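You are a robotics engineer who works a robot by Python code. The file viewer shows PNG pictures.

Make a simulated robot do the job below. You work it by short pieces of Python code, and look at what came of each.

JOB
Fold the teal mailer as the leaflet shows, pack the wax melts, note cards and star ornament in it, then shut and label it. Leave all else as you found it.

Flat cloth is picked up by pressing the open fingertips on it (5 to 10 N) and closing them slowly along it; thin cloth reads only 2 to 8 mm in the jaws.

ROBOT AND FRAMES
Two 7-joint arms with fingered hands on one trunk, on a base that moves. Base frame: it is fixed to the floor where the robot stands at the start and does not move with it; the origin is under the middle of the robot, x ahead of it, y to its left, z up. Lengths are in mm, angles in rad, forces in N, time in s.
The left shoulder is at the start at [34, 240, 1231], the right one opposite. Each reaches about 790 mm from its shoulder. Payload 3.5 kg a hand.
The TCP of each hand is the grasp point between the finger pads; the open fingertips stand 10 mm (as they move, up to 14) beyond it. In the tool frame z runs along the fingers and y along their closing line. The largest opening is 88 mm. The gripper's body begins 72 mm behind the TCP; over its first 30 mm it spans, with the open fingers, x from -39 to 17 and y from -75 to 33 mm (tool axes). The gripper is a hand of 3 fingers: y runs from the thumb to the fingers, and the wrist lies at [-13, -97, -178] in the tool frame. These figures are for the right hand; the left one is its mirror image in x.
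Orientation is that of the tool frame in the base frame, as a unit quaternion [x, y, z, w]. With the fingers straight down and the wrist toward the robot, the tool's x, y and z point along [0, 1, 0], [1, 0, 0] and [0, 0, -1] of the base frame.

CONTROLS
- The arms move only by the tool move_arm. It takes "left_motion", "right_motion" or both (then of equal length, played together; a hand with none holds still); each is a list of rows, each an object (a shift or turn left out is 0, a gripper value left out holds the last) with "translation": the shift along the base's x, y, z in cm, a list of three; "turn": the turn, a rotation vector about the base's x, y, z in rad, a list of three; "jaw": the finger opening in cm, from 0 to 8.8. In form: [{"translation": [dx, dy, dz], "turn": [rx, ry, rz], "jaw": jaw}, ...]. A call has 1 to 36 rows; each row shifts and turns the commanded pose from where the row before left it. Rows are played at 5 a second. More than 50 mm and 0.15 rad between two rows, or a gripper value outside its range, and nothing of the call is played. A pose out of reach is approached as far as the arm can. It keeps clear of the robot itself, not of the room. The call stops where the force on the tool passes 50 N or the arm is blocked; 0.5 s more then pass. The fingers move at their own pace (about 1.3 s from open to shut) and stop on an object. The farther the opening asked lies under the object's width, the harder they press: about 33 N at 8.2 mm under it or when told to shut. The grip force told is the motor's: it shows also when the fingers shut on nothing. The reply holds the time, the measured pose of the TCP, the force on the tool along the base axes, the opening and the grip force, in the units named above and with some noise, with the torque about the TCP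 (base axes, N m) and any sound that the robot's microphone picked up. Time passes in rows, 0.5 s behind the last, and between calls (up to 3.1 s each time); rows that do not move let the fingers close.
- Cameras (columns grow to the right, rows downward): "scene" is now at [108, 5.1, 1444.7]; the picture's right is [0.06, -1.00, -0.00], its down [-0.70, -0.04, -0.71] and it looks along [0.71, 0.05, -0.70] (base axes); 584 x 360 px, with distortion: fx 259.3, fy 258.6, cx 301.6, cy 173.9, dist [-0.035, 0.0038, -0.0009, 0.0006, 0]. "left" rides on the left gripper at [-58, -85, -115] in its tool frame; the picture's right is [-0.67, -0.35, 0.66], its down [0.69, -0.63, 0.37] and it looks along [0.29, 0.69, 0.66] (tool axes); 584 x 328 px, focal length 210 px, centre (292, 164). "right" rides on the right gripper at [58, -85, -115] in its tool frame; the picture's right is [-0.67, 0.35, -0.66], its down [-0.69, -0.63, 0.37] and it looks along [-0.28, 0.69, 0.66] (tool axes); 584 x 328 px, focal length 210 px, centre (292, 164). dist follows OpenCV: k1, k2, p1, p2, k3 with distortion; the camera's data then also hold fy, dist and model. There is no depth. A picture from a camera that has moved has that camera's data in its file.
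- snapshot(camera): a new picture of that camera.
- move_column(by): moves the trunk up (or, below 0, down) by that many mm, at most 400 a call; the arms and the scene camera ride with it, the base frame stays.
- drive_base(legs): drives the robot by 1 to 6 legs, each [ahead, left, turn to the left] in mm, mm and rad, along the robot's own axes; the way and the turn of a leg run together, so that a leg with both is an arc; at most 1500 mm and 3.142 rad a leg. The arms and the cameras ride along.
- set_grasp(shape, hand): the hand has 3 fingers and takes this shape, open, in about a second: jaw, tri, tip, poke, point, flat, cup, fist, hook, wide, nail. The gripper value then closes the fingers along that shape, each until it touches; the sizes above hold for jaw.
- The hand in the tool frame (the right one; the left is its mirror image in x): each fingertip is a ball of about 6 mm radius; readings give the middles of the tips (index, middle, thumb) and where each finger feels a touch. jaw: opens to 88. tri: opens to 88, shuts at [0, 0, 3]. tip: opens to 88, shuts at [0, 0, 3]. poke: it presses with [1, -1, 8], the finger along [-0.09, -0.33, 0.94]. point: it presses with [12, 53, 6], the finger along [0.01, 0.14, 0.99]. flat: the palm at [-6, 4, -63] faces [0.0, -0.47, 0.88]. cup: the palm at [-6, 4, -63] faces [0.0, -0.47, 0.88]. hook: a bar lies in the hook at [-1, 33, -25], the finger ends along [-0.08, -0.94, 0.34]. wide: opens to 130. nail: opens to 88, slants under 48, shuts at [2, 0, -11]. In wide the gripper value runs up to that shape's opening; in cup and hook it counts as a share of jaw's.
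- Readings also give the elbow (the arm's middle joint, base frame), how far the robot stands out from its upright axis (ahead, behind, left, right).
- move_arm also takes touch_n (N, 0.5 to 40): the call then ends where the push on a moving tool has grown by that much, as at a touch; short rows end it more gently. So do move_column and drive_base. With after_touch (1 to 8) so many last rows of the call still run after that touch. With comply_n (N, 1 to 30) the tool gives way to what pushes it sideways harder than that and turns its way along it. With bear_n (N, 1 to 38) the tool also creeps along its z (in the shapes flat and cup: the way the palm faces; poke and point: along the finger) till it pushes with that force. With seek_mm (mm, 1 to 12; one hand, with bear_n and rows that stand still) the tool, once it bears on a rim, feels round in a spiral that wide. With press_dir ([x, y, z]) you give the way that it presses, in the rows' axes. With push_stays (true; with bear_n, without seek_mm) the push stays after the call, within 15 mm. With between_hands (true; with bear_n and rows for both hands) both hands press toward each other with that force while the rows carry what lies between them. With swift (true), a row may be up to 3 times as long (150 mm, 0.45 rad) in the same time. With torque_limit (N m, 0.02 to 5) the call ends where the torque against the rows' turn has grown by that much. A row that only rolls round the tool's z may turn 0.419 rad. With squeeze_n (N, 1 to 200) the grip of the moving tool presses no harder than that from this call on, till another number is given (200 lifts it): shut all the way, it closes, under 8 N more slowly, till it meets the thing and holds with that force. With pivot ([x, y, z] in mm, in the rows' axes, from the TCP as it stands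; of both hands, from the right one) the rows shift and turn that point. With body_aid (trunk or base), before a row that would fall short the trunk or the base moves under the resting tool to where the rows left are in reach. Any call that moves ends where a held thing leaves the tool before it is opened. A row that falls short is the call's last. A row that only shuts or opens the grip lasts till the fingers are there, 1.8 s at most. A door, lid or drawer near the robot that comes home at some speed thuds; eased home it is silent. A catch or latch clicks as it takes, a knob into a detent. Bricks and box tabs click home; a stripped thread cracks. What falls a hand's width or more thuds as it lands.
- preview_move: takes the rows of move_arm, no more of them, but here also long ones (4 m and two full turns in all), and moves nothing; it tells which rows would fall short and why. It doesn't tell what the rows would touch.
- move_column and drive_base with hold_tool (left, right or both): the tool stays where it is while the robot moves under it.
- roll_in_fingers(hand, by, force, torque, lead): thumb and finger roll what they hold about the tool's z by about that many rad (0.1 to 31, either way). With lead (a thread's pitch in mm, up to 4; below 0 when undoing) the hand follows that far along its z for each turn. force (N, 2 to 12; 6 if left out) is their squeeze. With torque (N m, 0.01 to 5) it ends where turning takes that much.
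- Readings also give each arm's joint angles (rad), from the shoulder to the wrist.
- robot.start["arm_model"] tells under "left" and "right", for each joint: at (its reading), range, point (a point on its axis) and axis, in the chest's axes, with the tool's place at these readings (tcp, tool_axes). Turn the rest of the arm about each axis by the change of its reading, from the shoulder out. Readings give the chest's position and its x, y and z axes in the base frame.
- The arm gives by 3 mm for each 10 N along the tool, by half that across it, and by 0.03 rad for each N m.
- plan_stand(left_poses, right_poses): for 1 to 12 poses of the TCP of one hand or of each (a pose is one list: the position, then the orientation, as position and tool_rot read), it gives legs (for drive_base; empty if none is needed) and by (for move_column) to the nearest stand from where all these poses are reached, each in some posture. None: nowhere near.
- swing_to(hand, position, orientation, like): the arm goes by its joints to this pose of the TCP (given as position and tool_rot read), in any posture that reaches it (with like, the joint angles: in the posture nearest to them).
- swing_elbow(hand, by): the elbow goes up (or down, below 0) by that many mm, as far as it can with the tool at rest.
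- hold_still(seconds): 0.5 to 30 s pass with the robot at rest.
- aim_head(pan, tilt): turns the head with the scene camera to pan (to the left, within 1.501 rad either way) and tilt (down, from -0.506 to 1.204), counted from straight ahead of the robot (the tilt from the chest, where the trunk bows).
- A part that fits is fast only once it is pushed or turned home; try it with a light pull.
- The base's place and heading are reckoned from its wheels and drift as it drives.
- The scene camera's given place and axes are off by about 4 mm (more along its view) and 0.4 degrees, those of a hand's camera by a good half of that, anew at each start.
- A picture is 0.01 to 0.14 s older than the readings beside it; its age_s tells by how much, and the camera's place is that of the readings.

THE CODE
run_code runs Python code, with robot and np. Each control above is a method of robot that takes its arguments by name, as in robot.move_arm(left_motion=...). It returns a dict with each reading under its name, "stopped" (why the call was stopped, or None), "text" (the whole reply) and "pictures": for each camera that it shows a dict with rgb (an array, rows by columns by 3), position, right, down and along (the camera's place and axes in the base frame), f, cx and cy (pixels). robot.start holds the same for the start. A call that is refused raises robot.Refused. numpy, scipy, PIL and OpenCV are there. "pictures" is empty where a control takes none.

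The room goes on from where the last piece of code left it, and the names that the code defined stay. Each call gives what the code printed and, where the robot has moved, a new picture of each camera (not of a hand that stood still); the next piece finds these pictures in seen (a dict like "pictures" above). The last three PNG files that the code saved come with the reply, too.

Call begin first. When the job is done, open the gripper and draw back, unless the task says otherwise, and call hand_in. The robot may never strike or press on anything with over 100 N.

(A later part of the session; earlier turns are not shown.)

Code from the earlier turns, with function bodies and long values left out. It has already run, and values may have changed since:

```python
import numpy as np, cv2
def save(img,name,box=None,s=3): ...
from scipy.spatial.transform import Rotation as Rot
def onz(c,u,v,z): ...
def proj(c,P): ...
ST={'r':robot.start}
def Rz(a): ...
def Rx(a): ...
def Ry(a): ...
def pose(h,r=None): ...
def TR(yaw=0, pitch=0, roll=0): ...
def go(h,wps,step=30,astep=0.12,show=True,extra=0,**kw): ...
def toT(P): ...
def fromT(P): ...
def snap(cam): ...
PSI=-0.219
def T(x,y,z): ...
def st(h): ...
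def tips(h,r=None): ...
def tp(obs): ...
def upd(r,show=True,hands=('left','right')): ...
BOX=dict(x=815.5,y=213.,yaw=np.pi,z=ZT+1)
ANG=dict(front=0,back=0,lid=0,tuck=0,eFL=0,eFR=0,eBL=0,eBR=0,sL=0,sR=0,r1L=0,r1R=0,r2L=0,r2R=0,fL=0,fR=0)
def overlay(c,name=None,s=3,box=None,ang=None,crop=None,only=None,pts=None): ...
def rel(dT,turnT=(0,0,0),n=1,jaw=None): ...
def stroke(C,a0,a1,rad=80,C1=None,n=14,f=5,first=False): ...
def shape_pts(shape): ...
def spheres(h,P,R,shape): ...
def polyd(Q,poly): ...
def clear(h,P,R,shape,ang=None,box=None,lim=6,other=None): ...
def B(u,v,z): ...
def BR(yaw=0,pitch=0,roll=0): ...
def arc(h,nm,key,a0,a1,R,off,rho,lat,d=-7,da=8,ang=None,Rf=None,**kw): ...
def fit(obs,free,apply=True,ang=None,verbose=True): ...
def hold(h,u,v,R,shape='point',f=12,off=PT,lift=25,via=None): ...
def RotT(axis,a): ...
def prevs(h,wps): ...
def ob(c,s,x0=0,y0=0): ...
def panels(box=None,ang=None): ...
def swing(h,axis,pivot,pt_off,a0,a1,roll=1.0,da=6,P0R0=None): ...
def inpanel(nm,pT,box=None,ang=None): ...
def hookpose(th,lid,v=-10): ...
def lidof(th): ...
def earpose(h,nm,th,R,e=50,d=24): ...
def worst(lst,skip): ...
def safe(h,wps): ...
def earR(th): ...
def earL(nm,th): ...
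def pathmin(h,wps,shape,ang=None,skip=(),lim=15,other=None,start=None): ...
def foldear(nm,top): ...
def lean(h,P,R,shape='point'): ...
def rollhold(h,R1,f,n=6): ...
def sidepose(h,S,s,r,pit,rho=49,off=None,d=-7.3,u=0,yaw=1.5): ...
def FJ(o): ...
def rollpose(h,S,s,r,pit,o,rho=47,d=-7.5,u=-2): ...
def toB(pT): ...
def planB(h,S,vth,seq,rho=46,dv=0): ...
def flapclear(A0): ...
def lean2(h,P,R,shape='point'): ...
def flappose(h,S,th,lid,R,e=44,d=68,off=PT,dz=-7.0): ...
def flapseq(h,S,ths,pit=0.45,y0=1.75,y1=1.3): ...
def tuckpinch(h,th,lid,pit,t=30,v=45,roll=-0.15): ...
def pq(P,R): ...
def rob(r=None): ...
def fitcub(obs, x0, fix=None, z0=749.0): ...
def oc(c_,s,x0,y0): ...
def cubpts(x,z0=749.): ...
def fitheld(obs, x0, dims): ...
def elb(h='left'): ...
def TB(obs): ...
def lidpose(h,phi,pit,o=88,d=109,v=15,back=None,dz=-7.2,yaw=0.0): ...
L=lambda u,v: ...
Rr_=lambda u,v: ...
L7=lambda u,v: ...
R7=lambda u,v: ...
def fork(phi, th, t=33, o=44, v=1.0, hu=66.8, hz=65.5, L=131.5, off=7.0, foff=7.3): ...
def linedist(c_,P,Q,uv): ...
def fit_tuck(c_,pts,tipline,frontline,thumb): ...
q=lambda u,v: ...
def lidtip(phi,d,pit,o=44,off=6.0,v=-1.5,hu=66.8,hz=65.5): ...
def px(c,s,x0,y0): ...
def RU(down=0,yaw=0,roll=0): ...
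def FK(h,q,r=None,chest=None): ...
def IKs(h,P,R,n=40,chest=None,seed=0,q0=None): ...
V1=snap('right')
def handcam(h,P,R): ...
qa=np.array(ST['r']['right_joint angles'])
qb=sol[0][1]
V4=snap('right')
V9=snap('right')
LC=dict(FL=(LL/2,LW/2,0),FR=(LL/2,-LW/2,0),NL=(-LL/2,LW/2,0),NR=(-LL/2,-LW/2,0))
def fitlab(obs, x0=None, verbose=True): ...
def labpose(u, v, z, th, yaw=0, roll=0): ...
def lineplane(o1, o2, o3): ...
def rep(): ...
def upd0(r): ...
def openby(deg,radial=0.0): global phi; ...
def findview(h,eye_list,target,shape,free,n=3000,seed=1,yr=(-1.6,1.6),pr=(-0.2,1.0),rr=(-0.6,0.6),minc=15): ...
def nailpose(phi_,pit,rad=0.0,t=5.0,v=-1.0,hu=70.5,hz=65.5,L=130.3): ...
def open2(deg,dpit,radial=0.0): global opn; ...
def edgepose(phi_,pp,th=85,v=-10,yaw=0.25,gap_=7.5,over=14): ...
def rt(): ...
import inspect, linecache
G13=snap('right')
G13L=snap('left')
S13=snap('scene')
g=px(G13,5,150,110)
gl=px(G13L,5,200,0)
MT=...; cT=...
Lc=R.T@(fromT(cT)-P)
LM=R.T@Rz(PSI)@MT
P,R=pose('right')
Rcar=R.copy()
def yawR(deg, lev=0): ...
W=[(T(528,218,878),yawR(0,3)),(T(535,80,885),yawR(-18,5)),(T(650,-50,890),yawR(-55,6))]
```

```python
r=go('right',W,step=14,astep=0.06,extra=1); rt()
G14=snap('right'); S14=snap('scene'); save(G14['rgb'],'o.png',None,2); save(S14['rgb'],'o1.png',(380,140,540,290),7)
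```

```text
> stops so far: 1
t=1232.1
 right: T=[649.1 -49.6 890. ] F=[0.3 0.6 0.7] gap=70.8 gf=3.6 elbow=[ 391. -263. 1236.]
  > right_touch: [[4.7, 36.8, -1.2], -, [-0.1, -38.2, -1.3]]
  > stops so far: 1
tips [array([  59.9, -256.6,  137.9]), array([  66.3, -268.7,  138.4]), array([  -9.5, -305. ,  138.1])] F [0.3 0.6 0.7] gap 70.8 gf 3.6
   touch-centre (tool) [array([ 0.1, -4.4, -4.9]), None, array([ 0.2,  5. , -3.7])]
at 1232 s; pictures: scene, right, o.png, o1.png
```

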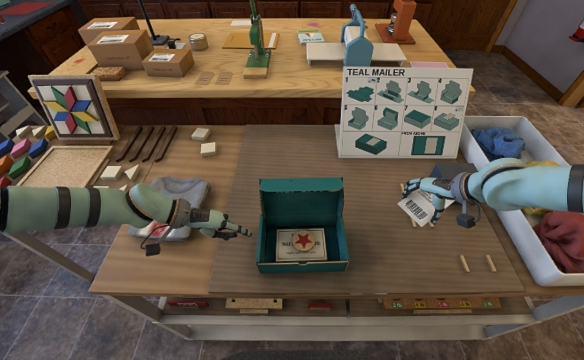

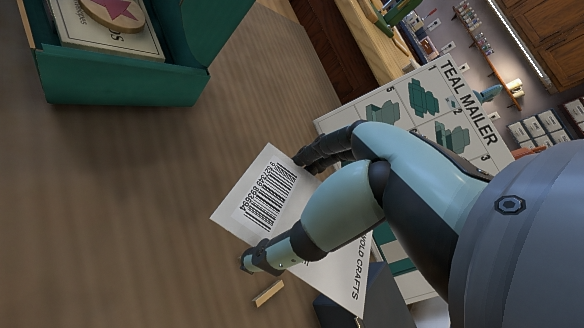

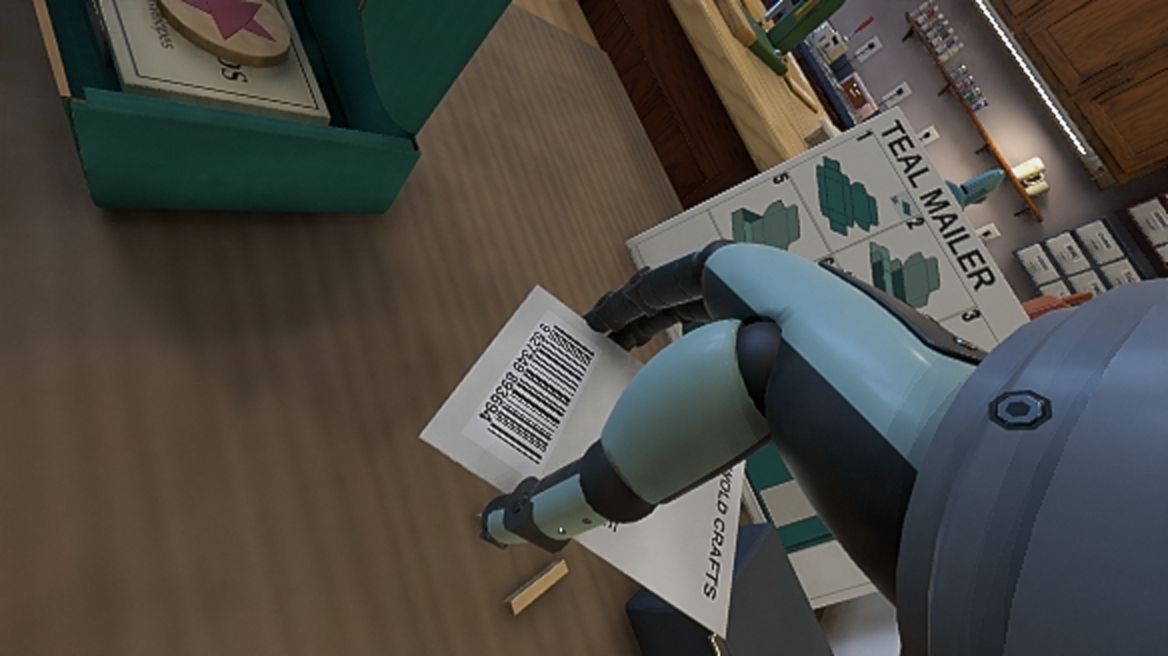

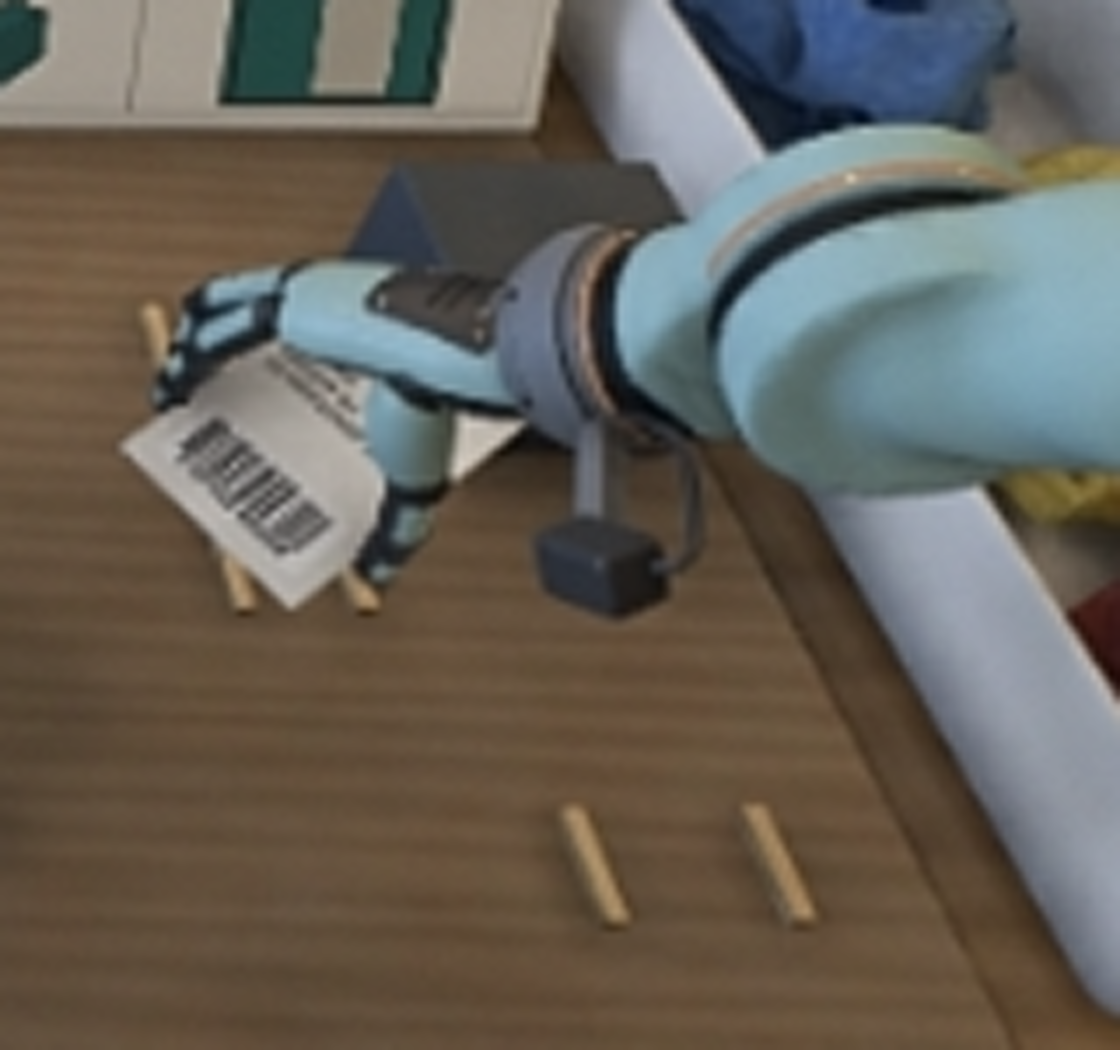

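```python
g=px(G14,2,0,0); s_=px(S14,7,380,140)
P,R=pose('right')
M_=Rz(-PSI)@R@LM
cT,MT=fitlab([('NL',g(538,285)),('NR',g(419,436)),('FR',g(726,638)),('NL',s_(121,445)),('NR',s_(291,609))],x0=np.r_[toT(P+R@Lc),Rot.from_matrix(M_).as_rotvec()])
print('Lc',(R.T@(fromT(cT)-P)).round(1),Lc.round(1)); print((R.T@Rz(PSI)@MT).round(2))
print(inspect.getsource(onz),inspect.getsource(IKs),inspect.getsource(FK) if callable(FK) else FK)
print(qa,qb)
print('far-left top',tp([s_(398,167),g(770,523)]))
```

```text
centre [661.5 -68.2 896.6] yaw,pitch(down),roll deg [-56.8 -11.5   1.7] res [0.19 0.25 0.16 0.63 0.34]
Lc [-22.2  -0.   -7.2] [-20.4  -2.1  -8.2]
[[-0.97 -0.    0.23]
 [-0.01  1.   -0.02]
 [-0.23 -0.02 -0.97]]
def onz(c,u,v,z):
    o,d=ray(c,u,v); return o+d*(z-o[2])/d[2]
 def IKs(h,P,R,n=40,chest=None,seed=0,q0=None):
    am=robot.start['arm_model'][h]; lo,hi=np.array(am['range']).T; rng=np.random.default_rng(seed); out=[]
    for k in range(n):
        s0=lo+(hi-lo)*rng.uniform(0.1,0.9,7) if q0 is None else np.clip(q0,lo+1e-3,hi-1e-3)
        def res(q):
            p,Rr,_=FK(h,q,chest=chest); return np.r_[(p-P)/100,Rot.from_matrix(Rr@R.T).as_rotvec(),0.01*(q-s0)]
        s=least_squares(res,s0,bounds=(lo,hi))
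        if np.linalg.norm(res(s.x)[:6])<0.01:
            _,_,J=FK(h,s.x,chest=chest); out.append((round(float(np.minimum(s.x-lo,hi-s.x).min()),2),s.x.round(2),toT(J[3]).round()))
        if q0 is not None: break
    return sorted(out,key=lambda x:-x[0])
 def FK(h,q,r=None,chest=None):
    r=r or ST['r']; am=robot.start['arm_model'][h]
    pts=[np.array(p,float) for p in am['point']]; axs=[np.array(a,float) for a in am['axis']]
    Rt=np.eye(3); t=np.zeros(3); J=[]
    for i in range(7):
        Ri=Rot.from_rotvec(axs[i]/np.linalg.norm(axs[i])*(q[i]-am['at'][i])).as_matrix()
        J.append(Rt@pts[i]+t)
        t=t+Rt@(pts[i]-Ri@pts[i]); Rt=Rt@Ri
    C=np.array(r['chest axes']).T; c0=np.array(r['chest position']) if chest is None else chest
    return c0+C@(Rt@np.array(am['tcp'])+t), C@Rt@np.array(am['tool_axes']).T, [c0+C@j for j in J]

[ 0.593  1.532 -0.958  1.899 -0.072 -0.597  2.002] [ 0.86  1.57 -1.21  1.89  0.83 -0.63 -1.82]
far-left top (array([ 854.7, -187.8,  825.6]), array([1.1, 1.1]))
at 1232 s; pictures: none, as the robot has not moved
```

```python
Lc=R.T@(fromT(cT)-P); LM=R.T@Rz(PSI)@MT
for uv in [(398,167),(655,163)]: print(toT(onz(*s_(*uv),825)).round(1))
for yw,pt in [(-58,(760,-168,826)),(-45,(735,-172,826)),(-30,(730,-200,826))]:
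    out=IKs('right',T(*pt),RU(0,np.radians(yw)),n=14)
    print(yw,out[:4])
# an older picture of the dispenser
for k,v in list(globals().items()):
    if isinstance(v,dict) and 'rgb' in v and 'position' in v:
        u=proj(v,T(790,-250,825))[0]; d=T(790,-250,825)-np.array(v['position'])
        if d@np.array(v['along'])>0 and 30<u[0]<554 and 30<u[1]<300 and np.linalg.norm(d)<400: print(k,u.round(),np.linalg.norm(d).round())
```

```text
[ 855.8 -189.6  825. ]
[ 858.4 -307.5  825. ]
-58 [(1.09, array([ 0.9 ,  0.69, -1.14,  1.17,  0.72, -1.69, -0.7 ]), array([ 453., -146., 1042.])), (0.85, array([ 0.65,  0.45, -0.51,  1.15,  0.23, -1.67, -1.08]), array([ 410., -106.,  973.])), (0.82, array([ 0.63,  0.41, -0.44,  1.15,  0.16, -1.65, -1.13]), array([407., -99., 967.])), (0.28, array([ 0.75,  0.59, -0.81,  1.16,  2.58,  1.71,  1.22]), array([ 430., -133., 1004.]))]
-45 [(1.06, array([ 0.51,  0.66, -0.63,  1.46,  0.31, -1.56, -1.15]), array([ 368., -168.,  978.])), (1.04, array([ 0.88,  0.91, -1.32,  1.47,  0.65, -1.55, -0.69]), array([ 430., -199., 1069.])), (0.86, array([ 0.41,  0.46, -0.34,  1.45,  0.09, -1.49, -1.42]), array([ 345., -126.,  941.])), (0.55, array([ 0.38,  0.37, -0.23,  1.45,  2.31,  1.44,  0.78]), array([ 339., -104.,  929.]))]
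-30 [(0.94, array([ 0.5 ,  0.95, -0.83,  1.57,  0.32, -1.21, -1.23]), array([ 350., -232., 1028.])), (0.93, array([ 0.88,  1.1 , -1.45,  1.58,  0.42, -1.19, -0.81]), array([ 405., -238., 1102.])), (0.87, array([ 0.24,  0.47, -0.13,  1.56,  0.11, -1.14, -1.93]), array([ 298., -139.,  929.])), (0.75, array([ 0.24,  0.34,  0.  ,  1.55,  0.06, -1.1 , -2.1 ]), array([ 295., -108.,  916.]))]
BR2 [499. 237.] 346.0
BR3 [453. 242.] 352.0
V1 [264. 267.] 288.0
V3 [250. 269.] 295.0
V4 [249. 133.] 283.0
V5 [229. 208.] 279.0
V6 [234. 222.] 219.0
V7 [242. 221.] 203.0
V8 [244. 220.] 202.0
V9 [227. 150.] 268.0
X1R [102.  74.] 319.0
at 1232 s; pictures: none, as the robot has not moved
```

```python
save(V1['rgb'],'o.png',None,2); save(V4['rgb'],'o1.png',None,2); save(V9['rgb'],'o2.png',None,2)
```

```text
at 1232 s; pictures: o.png, o1.png, o2.png
```

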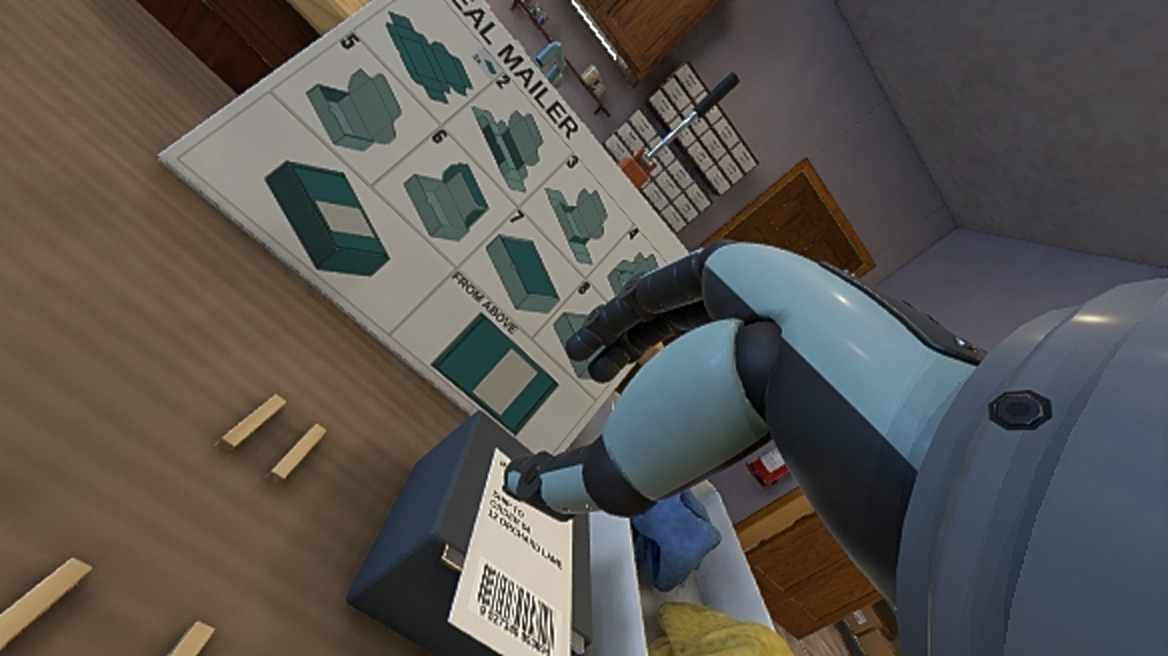

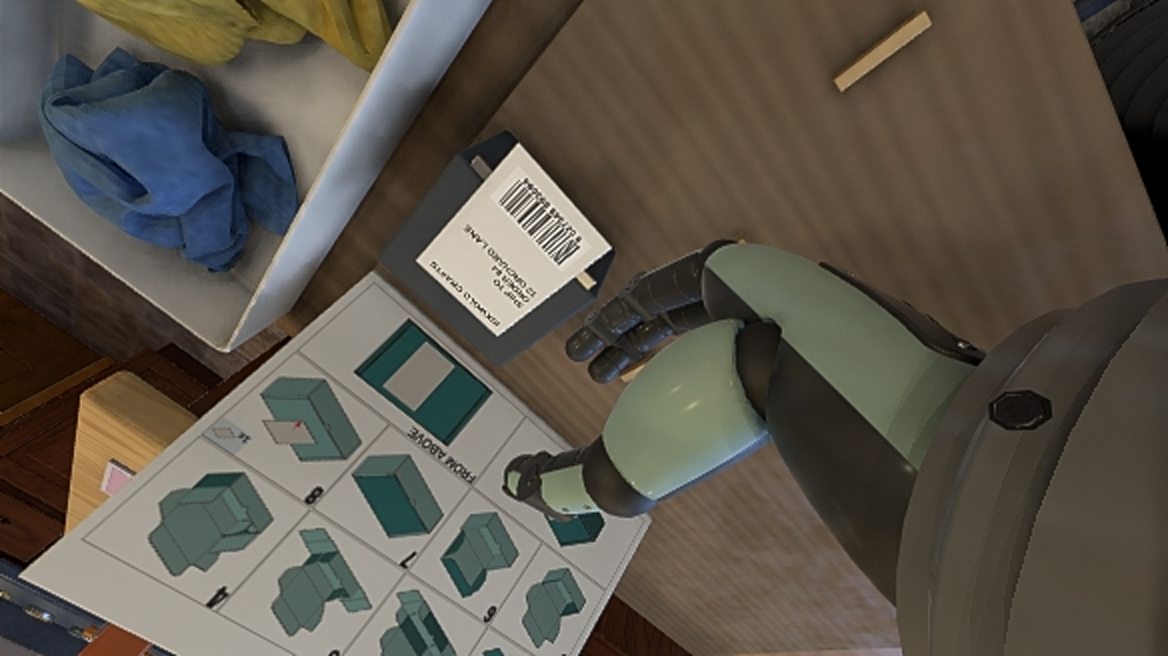

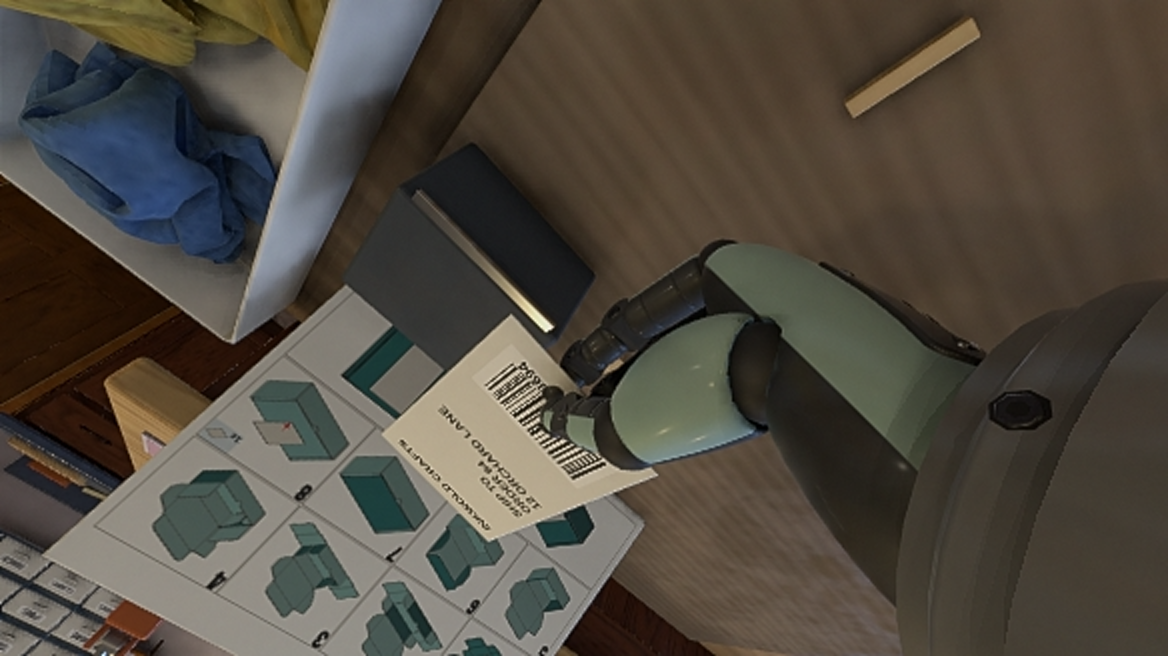

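```python
def labT(C,yaw,th=0,roll=0):
    M=Rz(PSI+np.radians(yaw))@Ry(np.radians(th))@Rx(np.radians(roll)); R=M@LM.T
    return T(*C)-R@Lc,R
Pp,Rp=labT((779,-212.5,827),-55,-2)
print(toT(Pp).round(1),[toT(Pp+Rp@np.array(t)).round(1) for t in ST['r']['right_fingertips']])
W=[labT((750,-170,885),-55,-6),labT((779,-212.5,855),-55,-3),labT((779,-212.5,836),-55,-2)]
safe('right',W+[(Pp,Rp)])
r=go('right',W,step=12,astep=0.05,extra=2); print(tips('right').round(1))
G15=snap('right'); S15=snap('scene'); save(G15['rgb'],'o.png',(150,110,400,328),5); save(S15['rgb'],'o1.png',(400,140,540,250),8)
```

```text
[ 765.6 -193.6  824.2] [array([ 796.1, -165.6,  820.8]), array([ 803.2, -177.1,  819.1]), array([ 730.2, -218.5,  822.6])]
  > stops so far: 1
t=1236.6
 right: T=[ 767.5 -194.1  832.2] F=[ 0.  -0.6 -0.6] gap=68.9 gf=3.5 elbow=[ 474. -171. 1105.]
  > left_mean force: [-0.24, 0.29, 0.31]
  > right_mean force: [-0.49, -0.57, -0.2]
  > right_touch: [[6.5, 39.4, -2.2], -, [0.4, -36.6, -0.7]]
  > stops so far: 1
[[ 798.1 -166.1  828.8]
 [ 805.2 -177.7  827. ]
 [ 733.3 -218.8  831.2]]
at 1237 s; pictures: scene, right, o.png, o1.png
```

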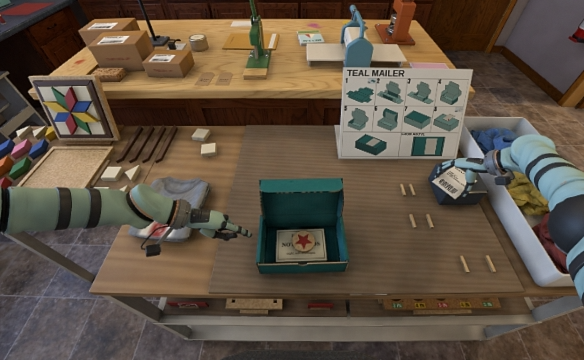

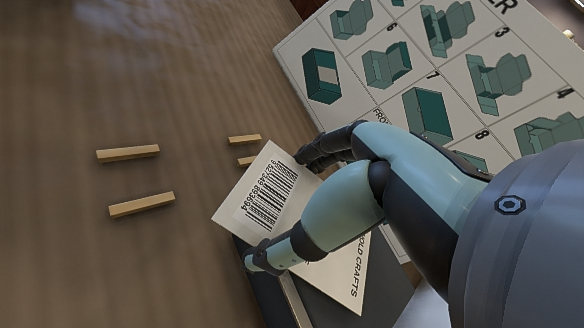

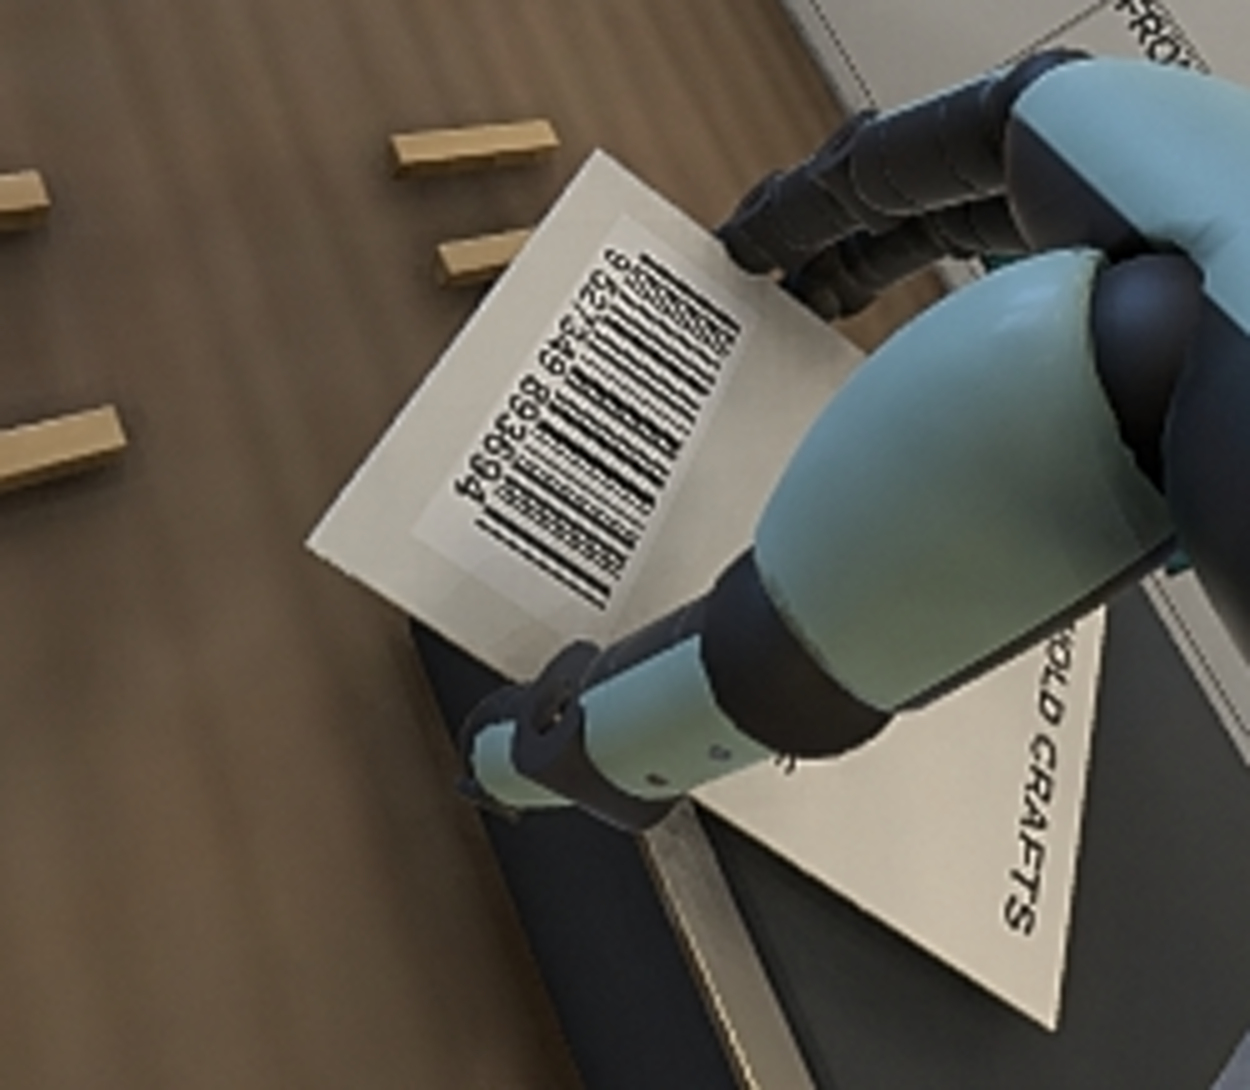

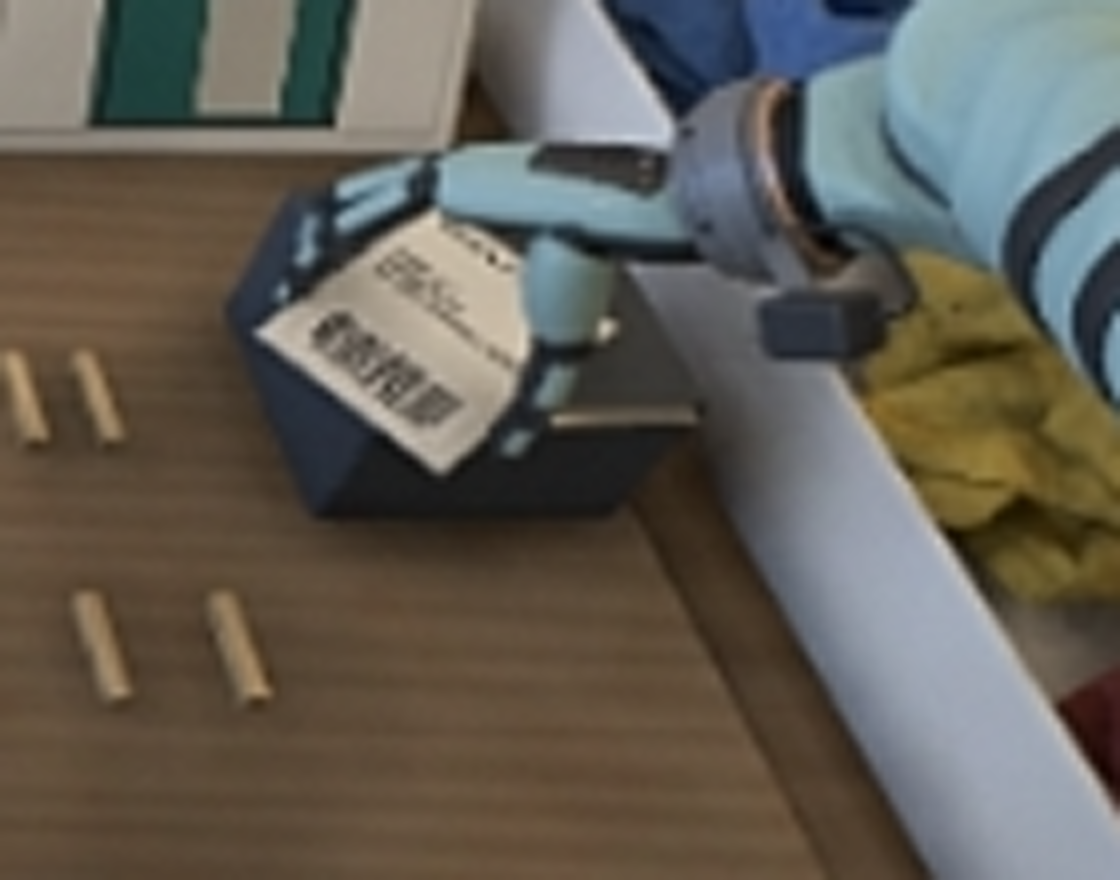

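```python
r=upd(robot.move_arm(right_motion=rel([-1,0.5,-8],n=5)+[{}]*3),True,('right',)); print(tips('right').round(1))
G16=snap('right'); save(G16['rgb'],'o.png',(150,110,400,328),4)
r=upd(robot.move_arm(right_motion=[{'jaw':8.8}]+[{}]*4),True,('right',)); print(tips('right').round(1))
G17=snap('right'); save(G17['rgb'],'o1.png',(150,110,400,328),4)
```

```text
t=1238.7
 right: T=[ 765.9 -194.7  824.1] F=[ 0.3  0.1 -0.3] gap=67.8 gf=3.7 elbow=[ 478. -152. 1098.]
  > left_mean force: [0.08, 0.27, 0.04]
  > right_mean force: [0.1, 0.07, -0.12]
  > right_touch: [[6.3, 39.0, -3.0], -, [0.3, -37.2, -1.1]]
  > stops so far: 1
[[ 796.5 -166.7  820.6]
 [ 803.5 -178.3  818.8]
 [ 731.8 -218.   822.7]]
t=1241.2
 right: T=[ 765.9 -194.8  824. ] F=[-0.   0.6 -0.7] gap=84.7 gf=0.0 elbow=[ 478. -152. 1098.]
  > left_mean force: [-0.01, -0.05, 0.01]
  > right_mean force: [-0.19, -0.17, 0.0]
  > stops so far: 1
[[ 803.3 -160.8  822.4]
 [ 810.7 -174.   819. ]
 [ 723.9 -225.   823.8]]
at 1241 s; pictures: scene, right, o.png, o1.png
```

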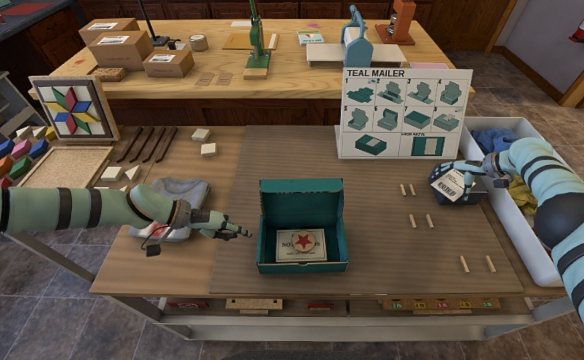

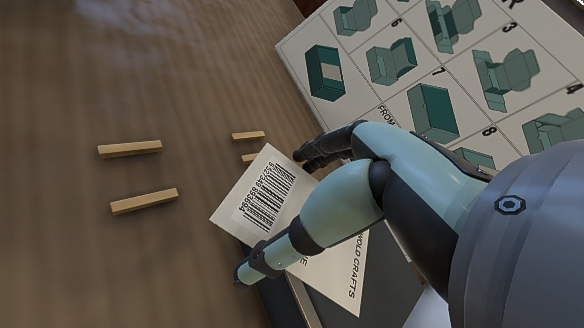

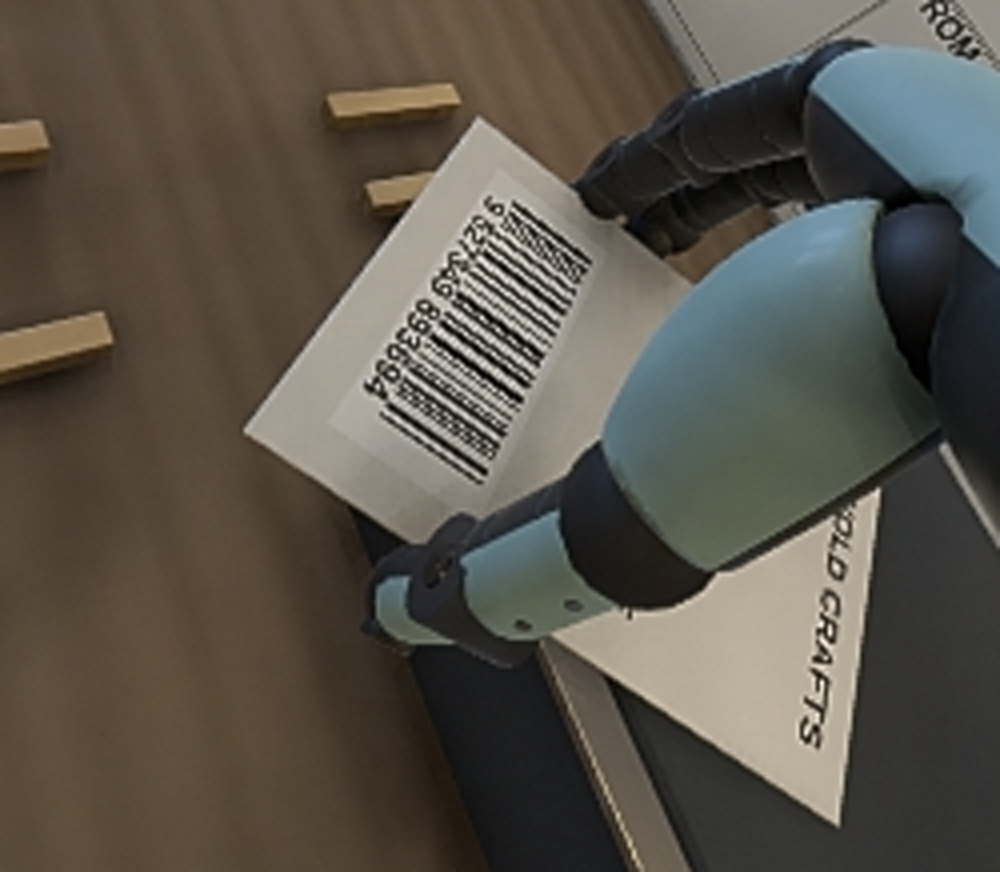

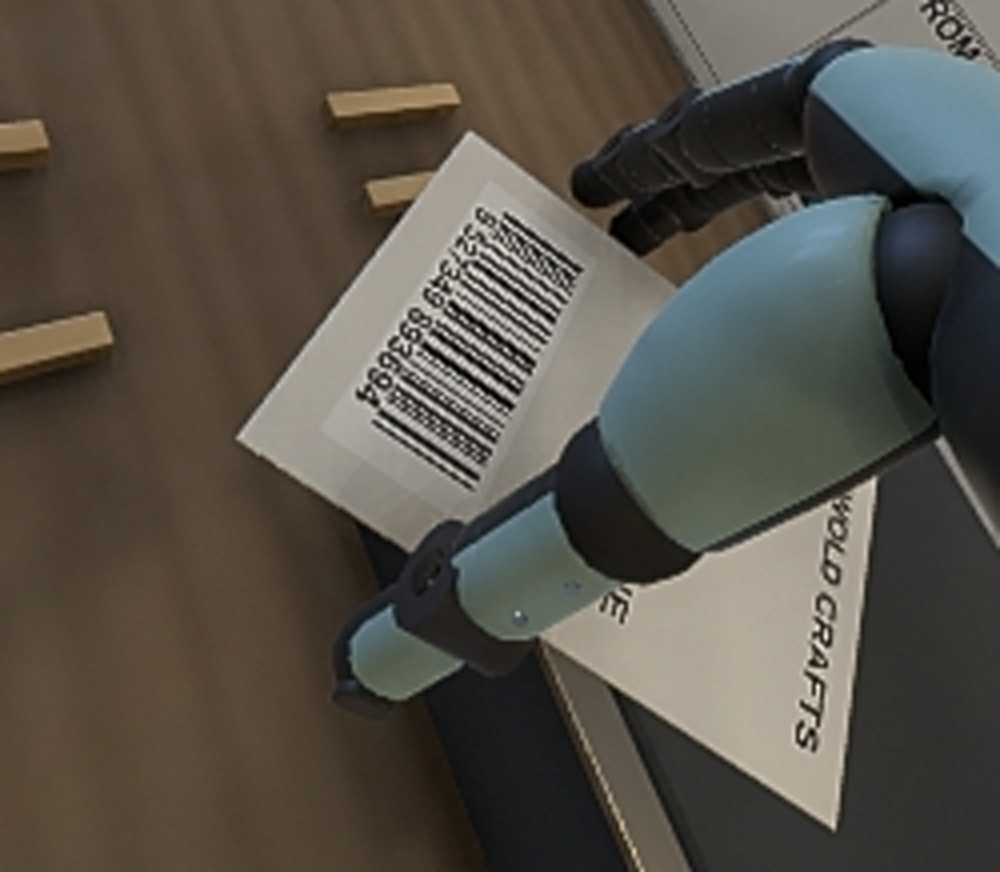

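```python
P,R=pose('right')
r=go('right',[(P+[0,0,45],R)],step=10,show=False,extra=1); G18=snap('right')
W=[(T(700,-120,915),TR(0.3,0.1)),(T(600,60,930),TR(0.1,0.1)),(T(520,215,930),BR(0,0))]
print(pathmin('right',W,('jaw',88),lim=30)); safe('right',W)
r=go('right',W,step=25,extra=2,squeeze_n=33)
cr=snap('right'); cl=snap('left'); S=snap('scene')
overlay(cr,'o.png',3,crop=(60,0,440,328)); overlay(cl,'o1.png',3,crop=(150,0,520,300)); save(S['rgb'],'o2.png',(400,140,540,250),6)
```

```text
> stops so far: 1
  > stops so far: 1
{'fR': ('idx3', 25.3, 2)}
  > stops so far: 1
t=1247.5
 right: T=[520.6 217.2 930.9] F=[-0.4 -0.1  0.5] gap=85.0 gf=0.0 elbow=[ 502.  -76. 1079.]
  > left_mean force: [0.16, -0.11, -0.21]
  > right_mean force: [-0.34, 0.1, 0.19]
  > stops so far: 1
at 1247 s; pictures: scene, right, o.png, o1.png, o2.png
```

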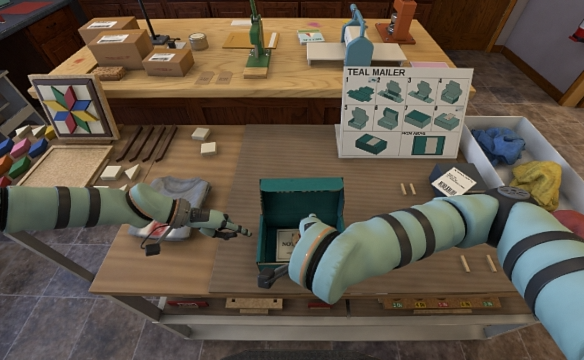

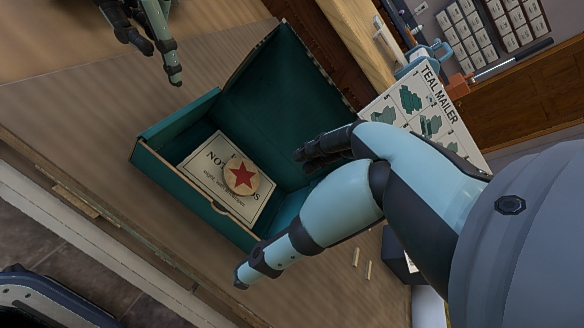

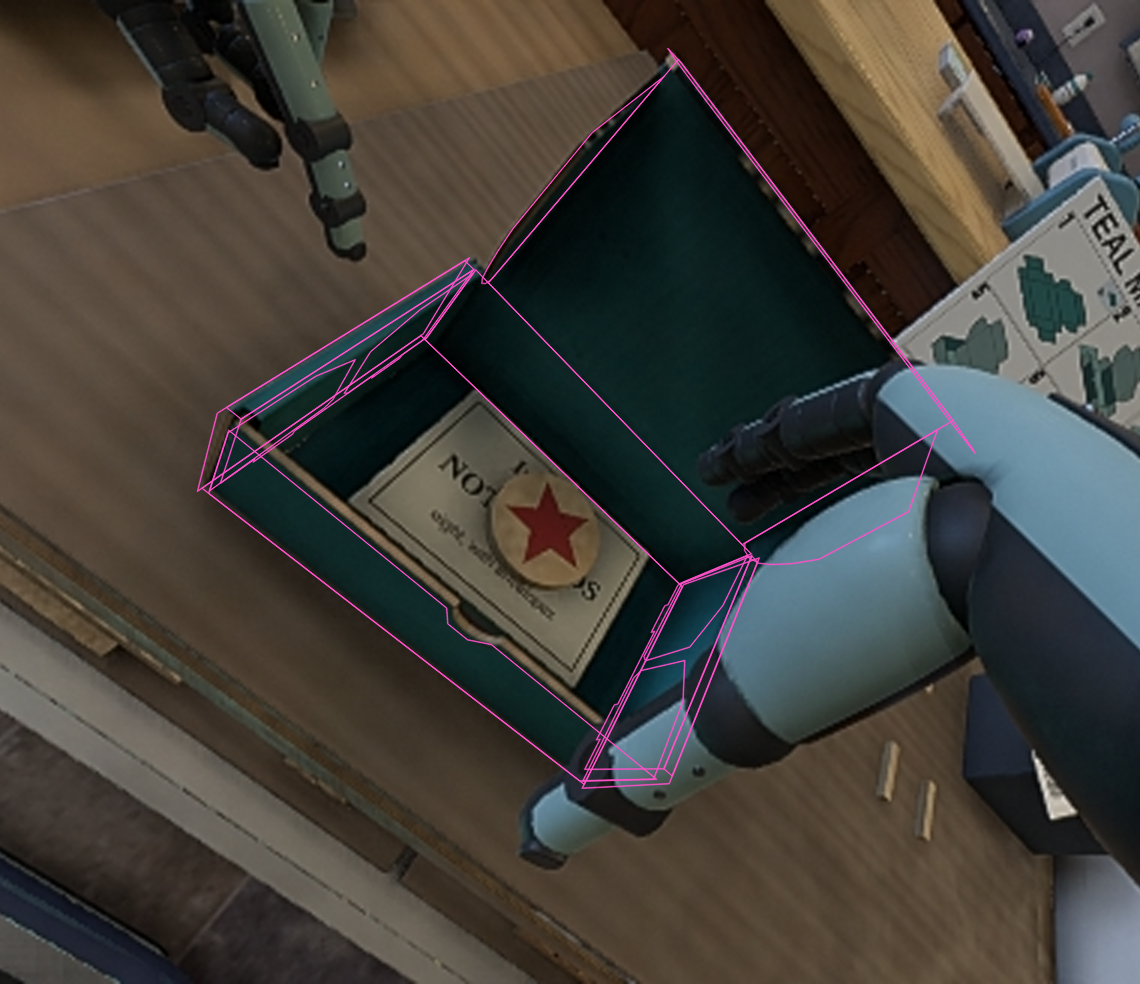

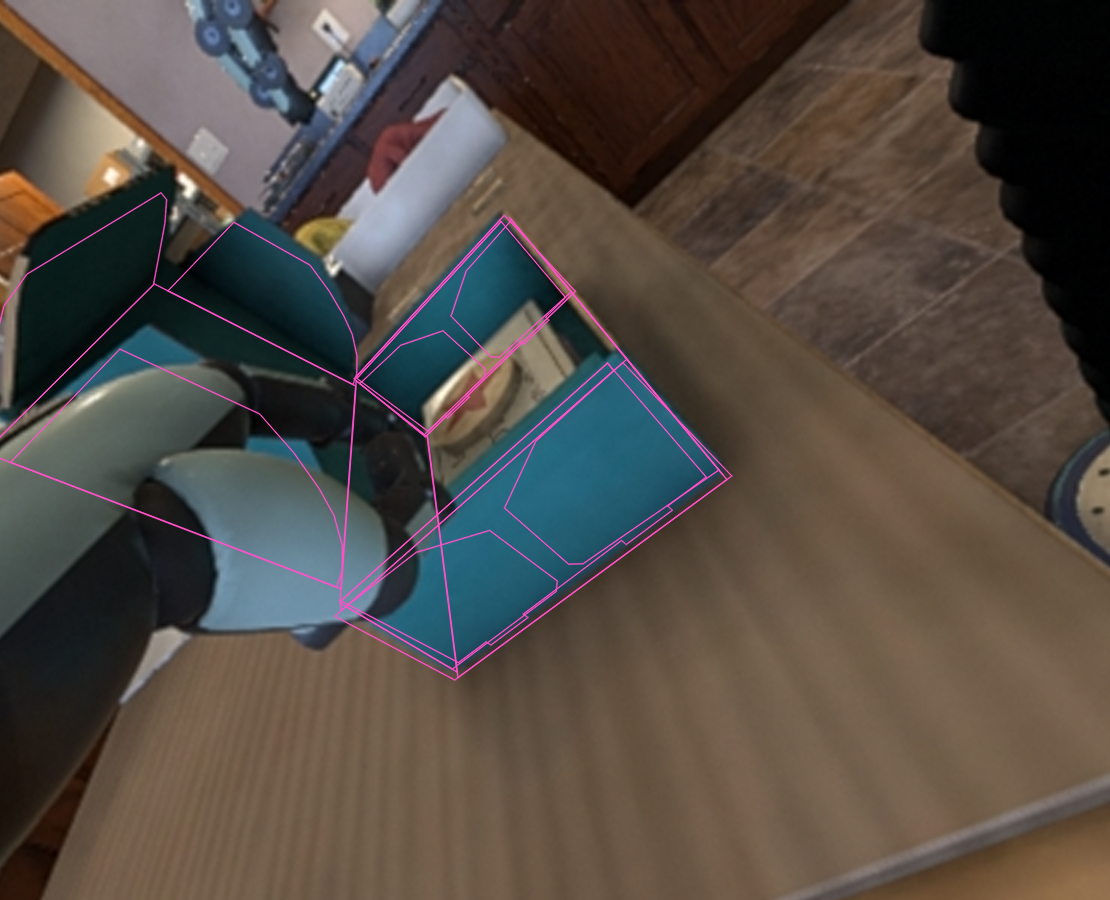

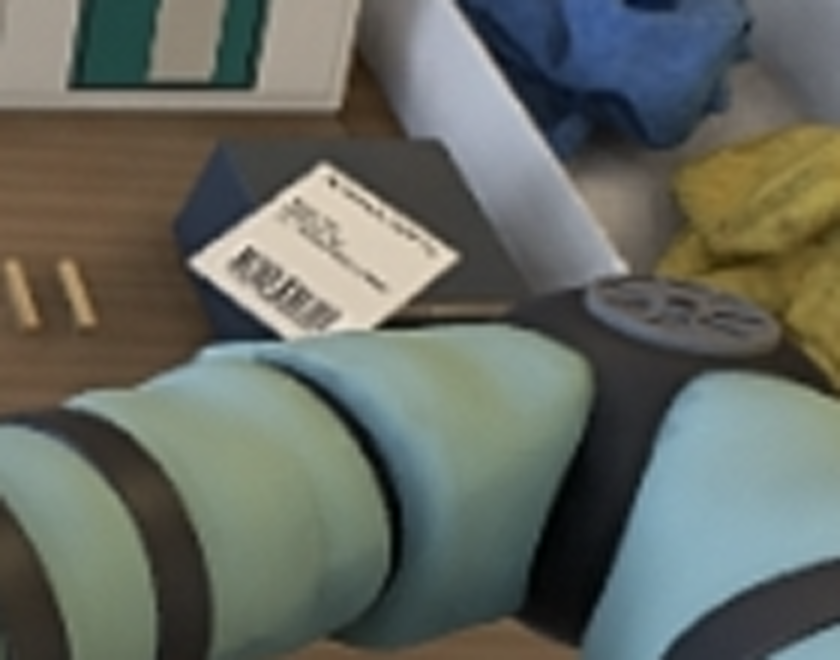

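```python
print(BOX,ANG)
for nm,(M,poly) in panels().items():
    if nm in ('lid','tuck','fL','fR','front','sL'): print(nm,np.array(poly).round(1).tolist())
save(cl['rgb'],'o.png',(130,20,400,240),5); save(cr['rgb'],'o1.png',(110,0,380,270),4)
```

```text
{'x': np.float64(611.0108565328211), 'y': np.float64(231.37776621181928), 'yaw': np.float64(0.03848170148743013), 'z': 750.0, 'rx': 0.0, 'ry': 0.0} {'front': 87, 'back': 90, 'lid': -12, 'tuck': 82, 'eFL': 90, 'eFR': 92, 'eBL': 90, 'eBR': np.float64(90.68983925705612), 'sL': np.float64(87.42547511347995), 'sR': np.float64(87.43981824941542), 'r1L': 90, 'r1R': 90, 'r2L': 92, 'r2R': 90, 'fL': 94, 'fR': 91.5}
front [[0.0, -103.5], [63.5, -103.5], [63.5, -11.0], [52.0, -5.0], [52.0, 5.0], [63.5, 11.0], [63.5, 103.5], [0.0, 103.5]]
lid [[0.0, -95.5], [131.0, -95.5], [131.0, 95.5], [0.0, 95.5]]
fL [[0.0, -2.0], [8.0, -3.5], [19.0, -9.0], [30.0, -18.0], [38.0, -28.0], [47.0, -42.0], [55.0, -58.0], [55.0, -104.0], [0.0, -123.0]]
fR [[0.0, 2.0], [8.0, 3.5], [19.0, 9.0], [30.0, 18.0], [38.0, 28.0], [47.0, 42.0], [55.0, 58.0], [55.0, 104.0], [0.0, 123.0]]
tuck [[0, -94], [36, -94], [50, -88], [56, -74], [56, 74], [50, 88], [36, 94], [0, 94]]
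sL [[0, -69], [65, -69], [65, 69], [0, 69]]
at 1247 s; pictures: o.png, o1.png
```

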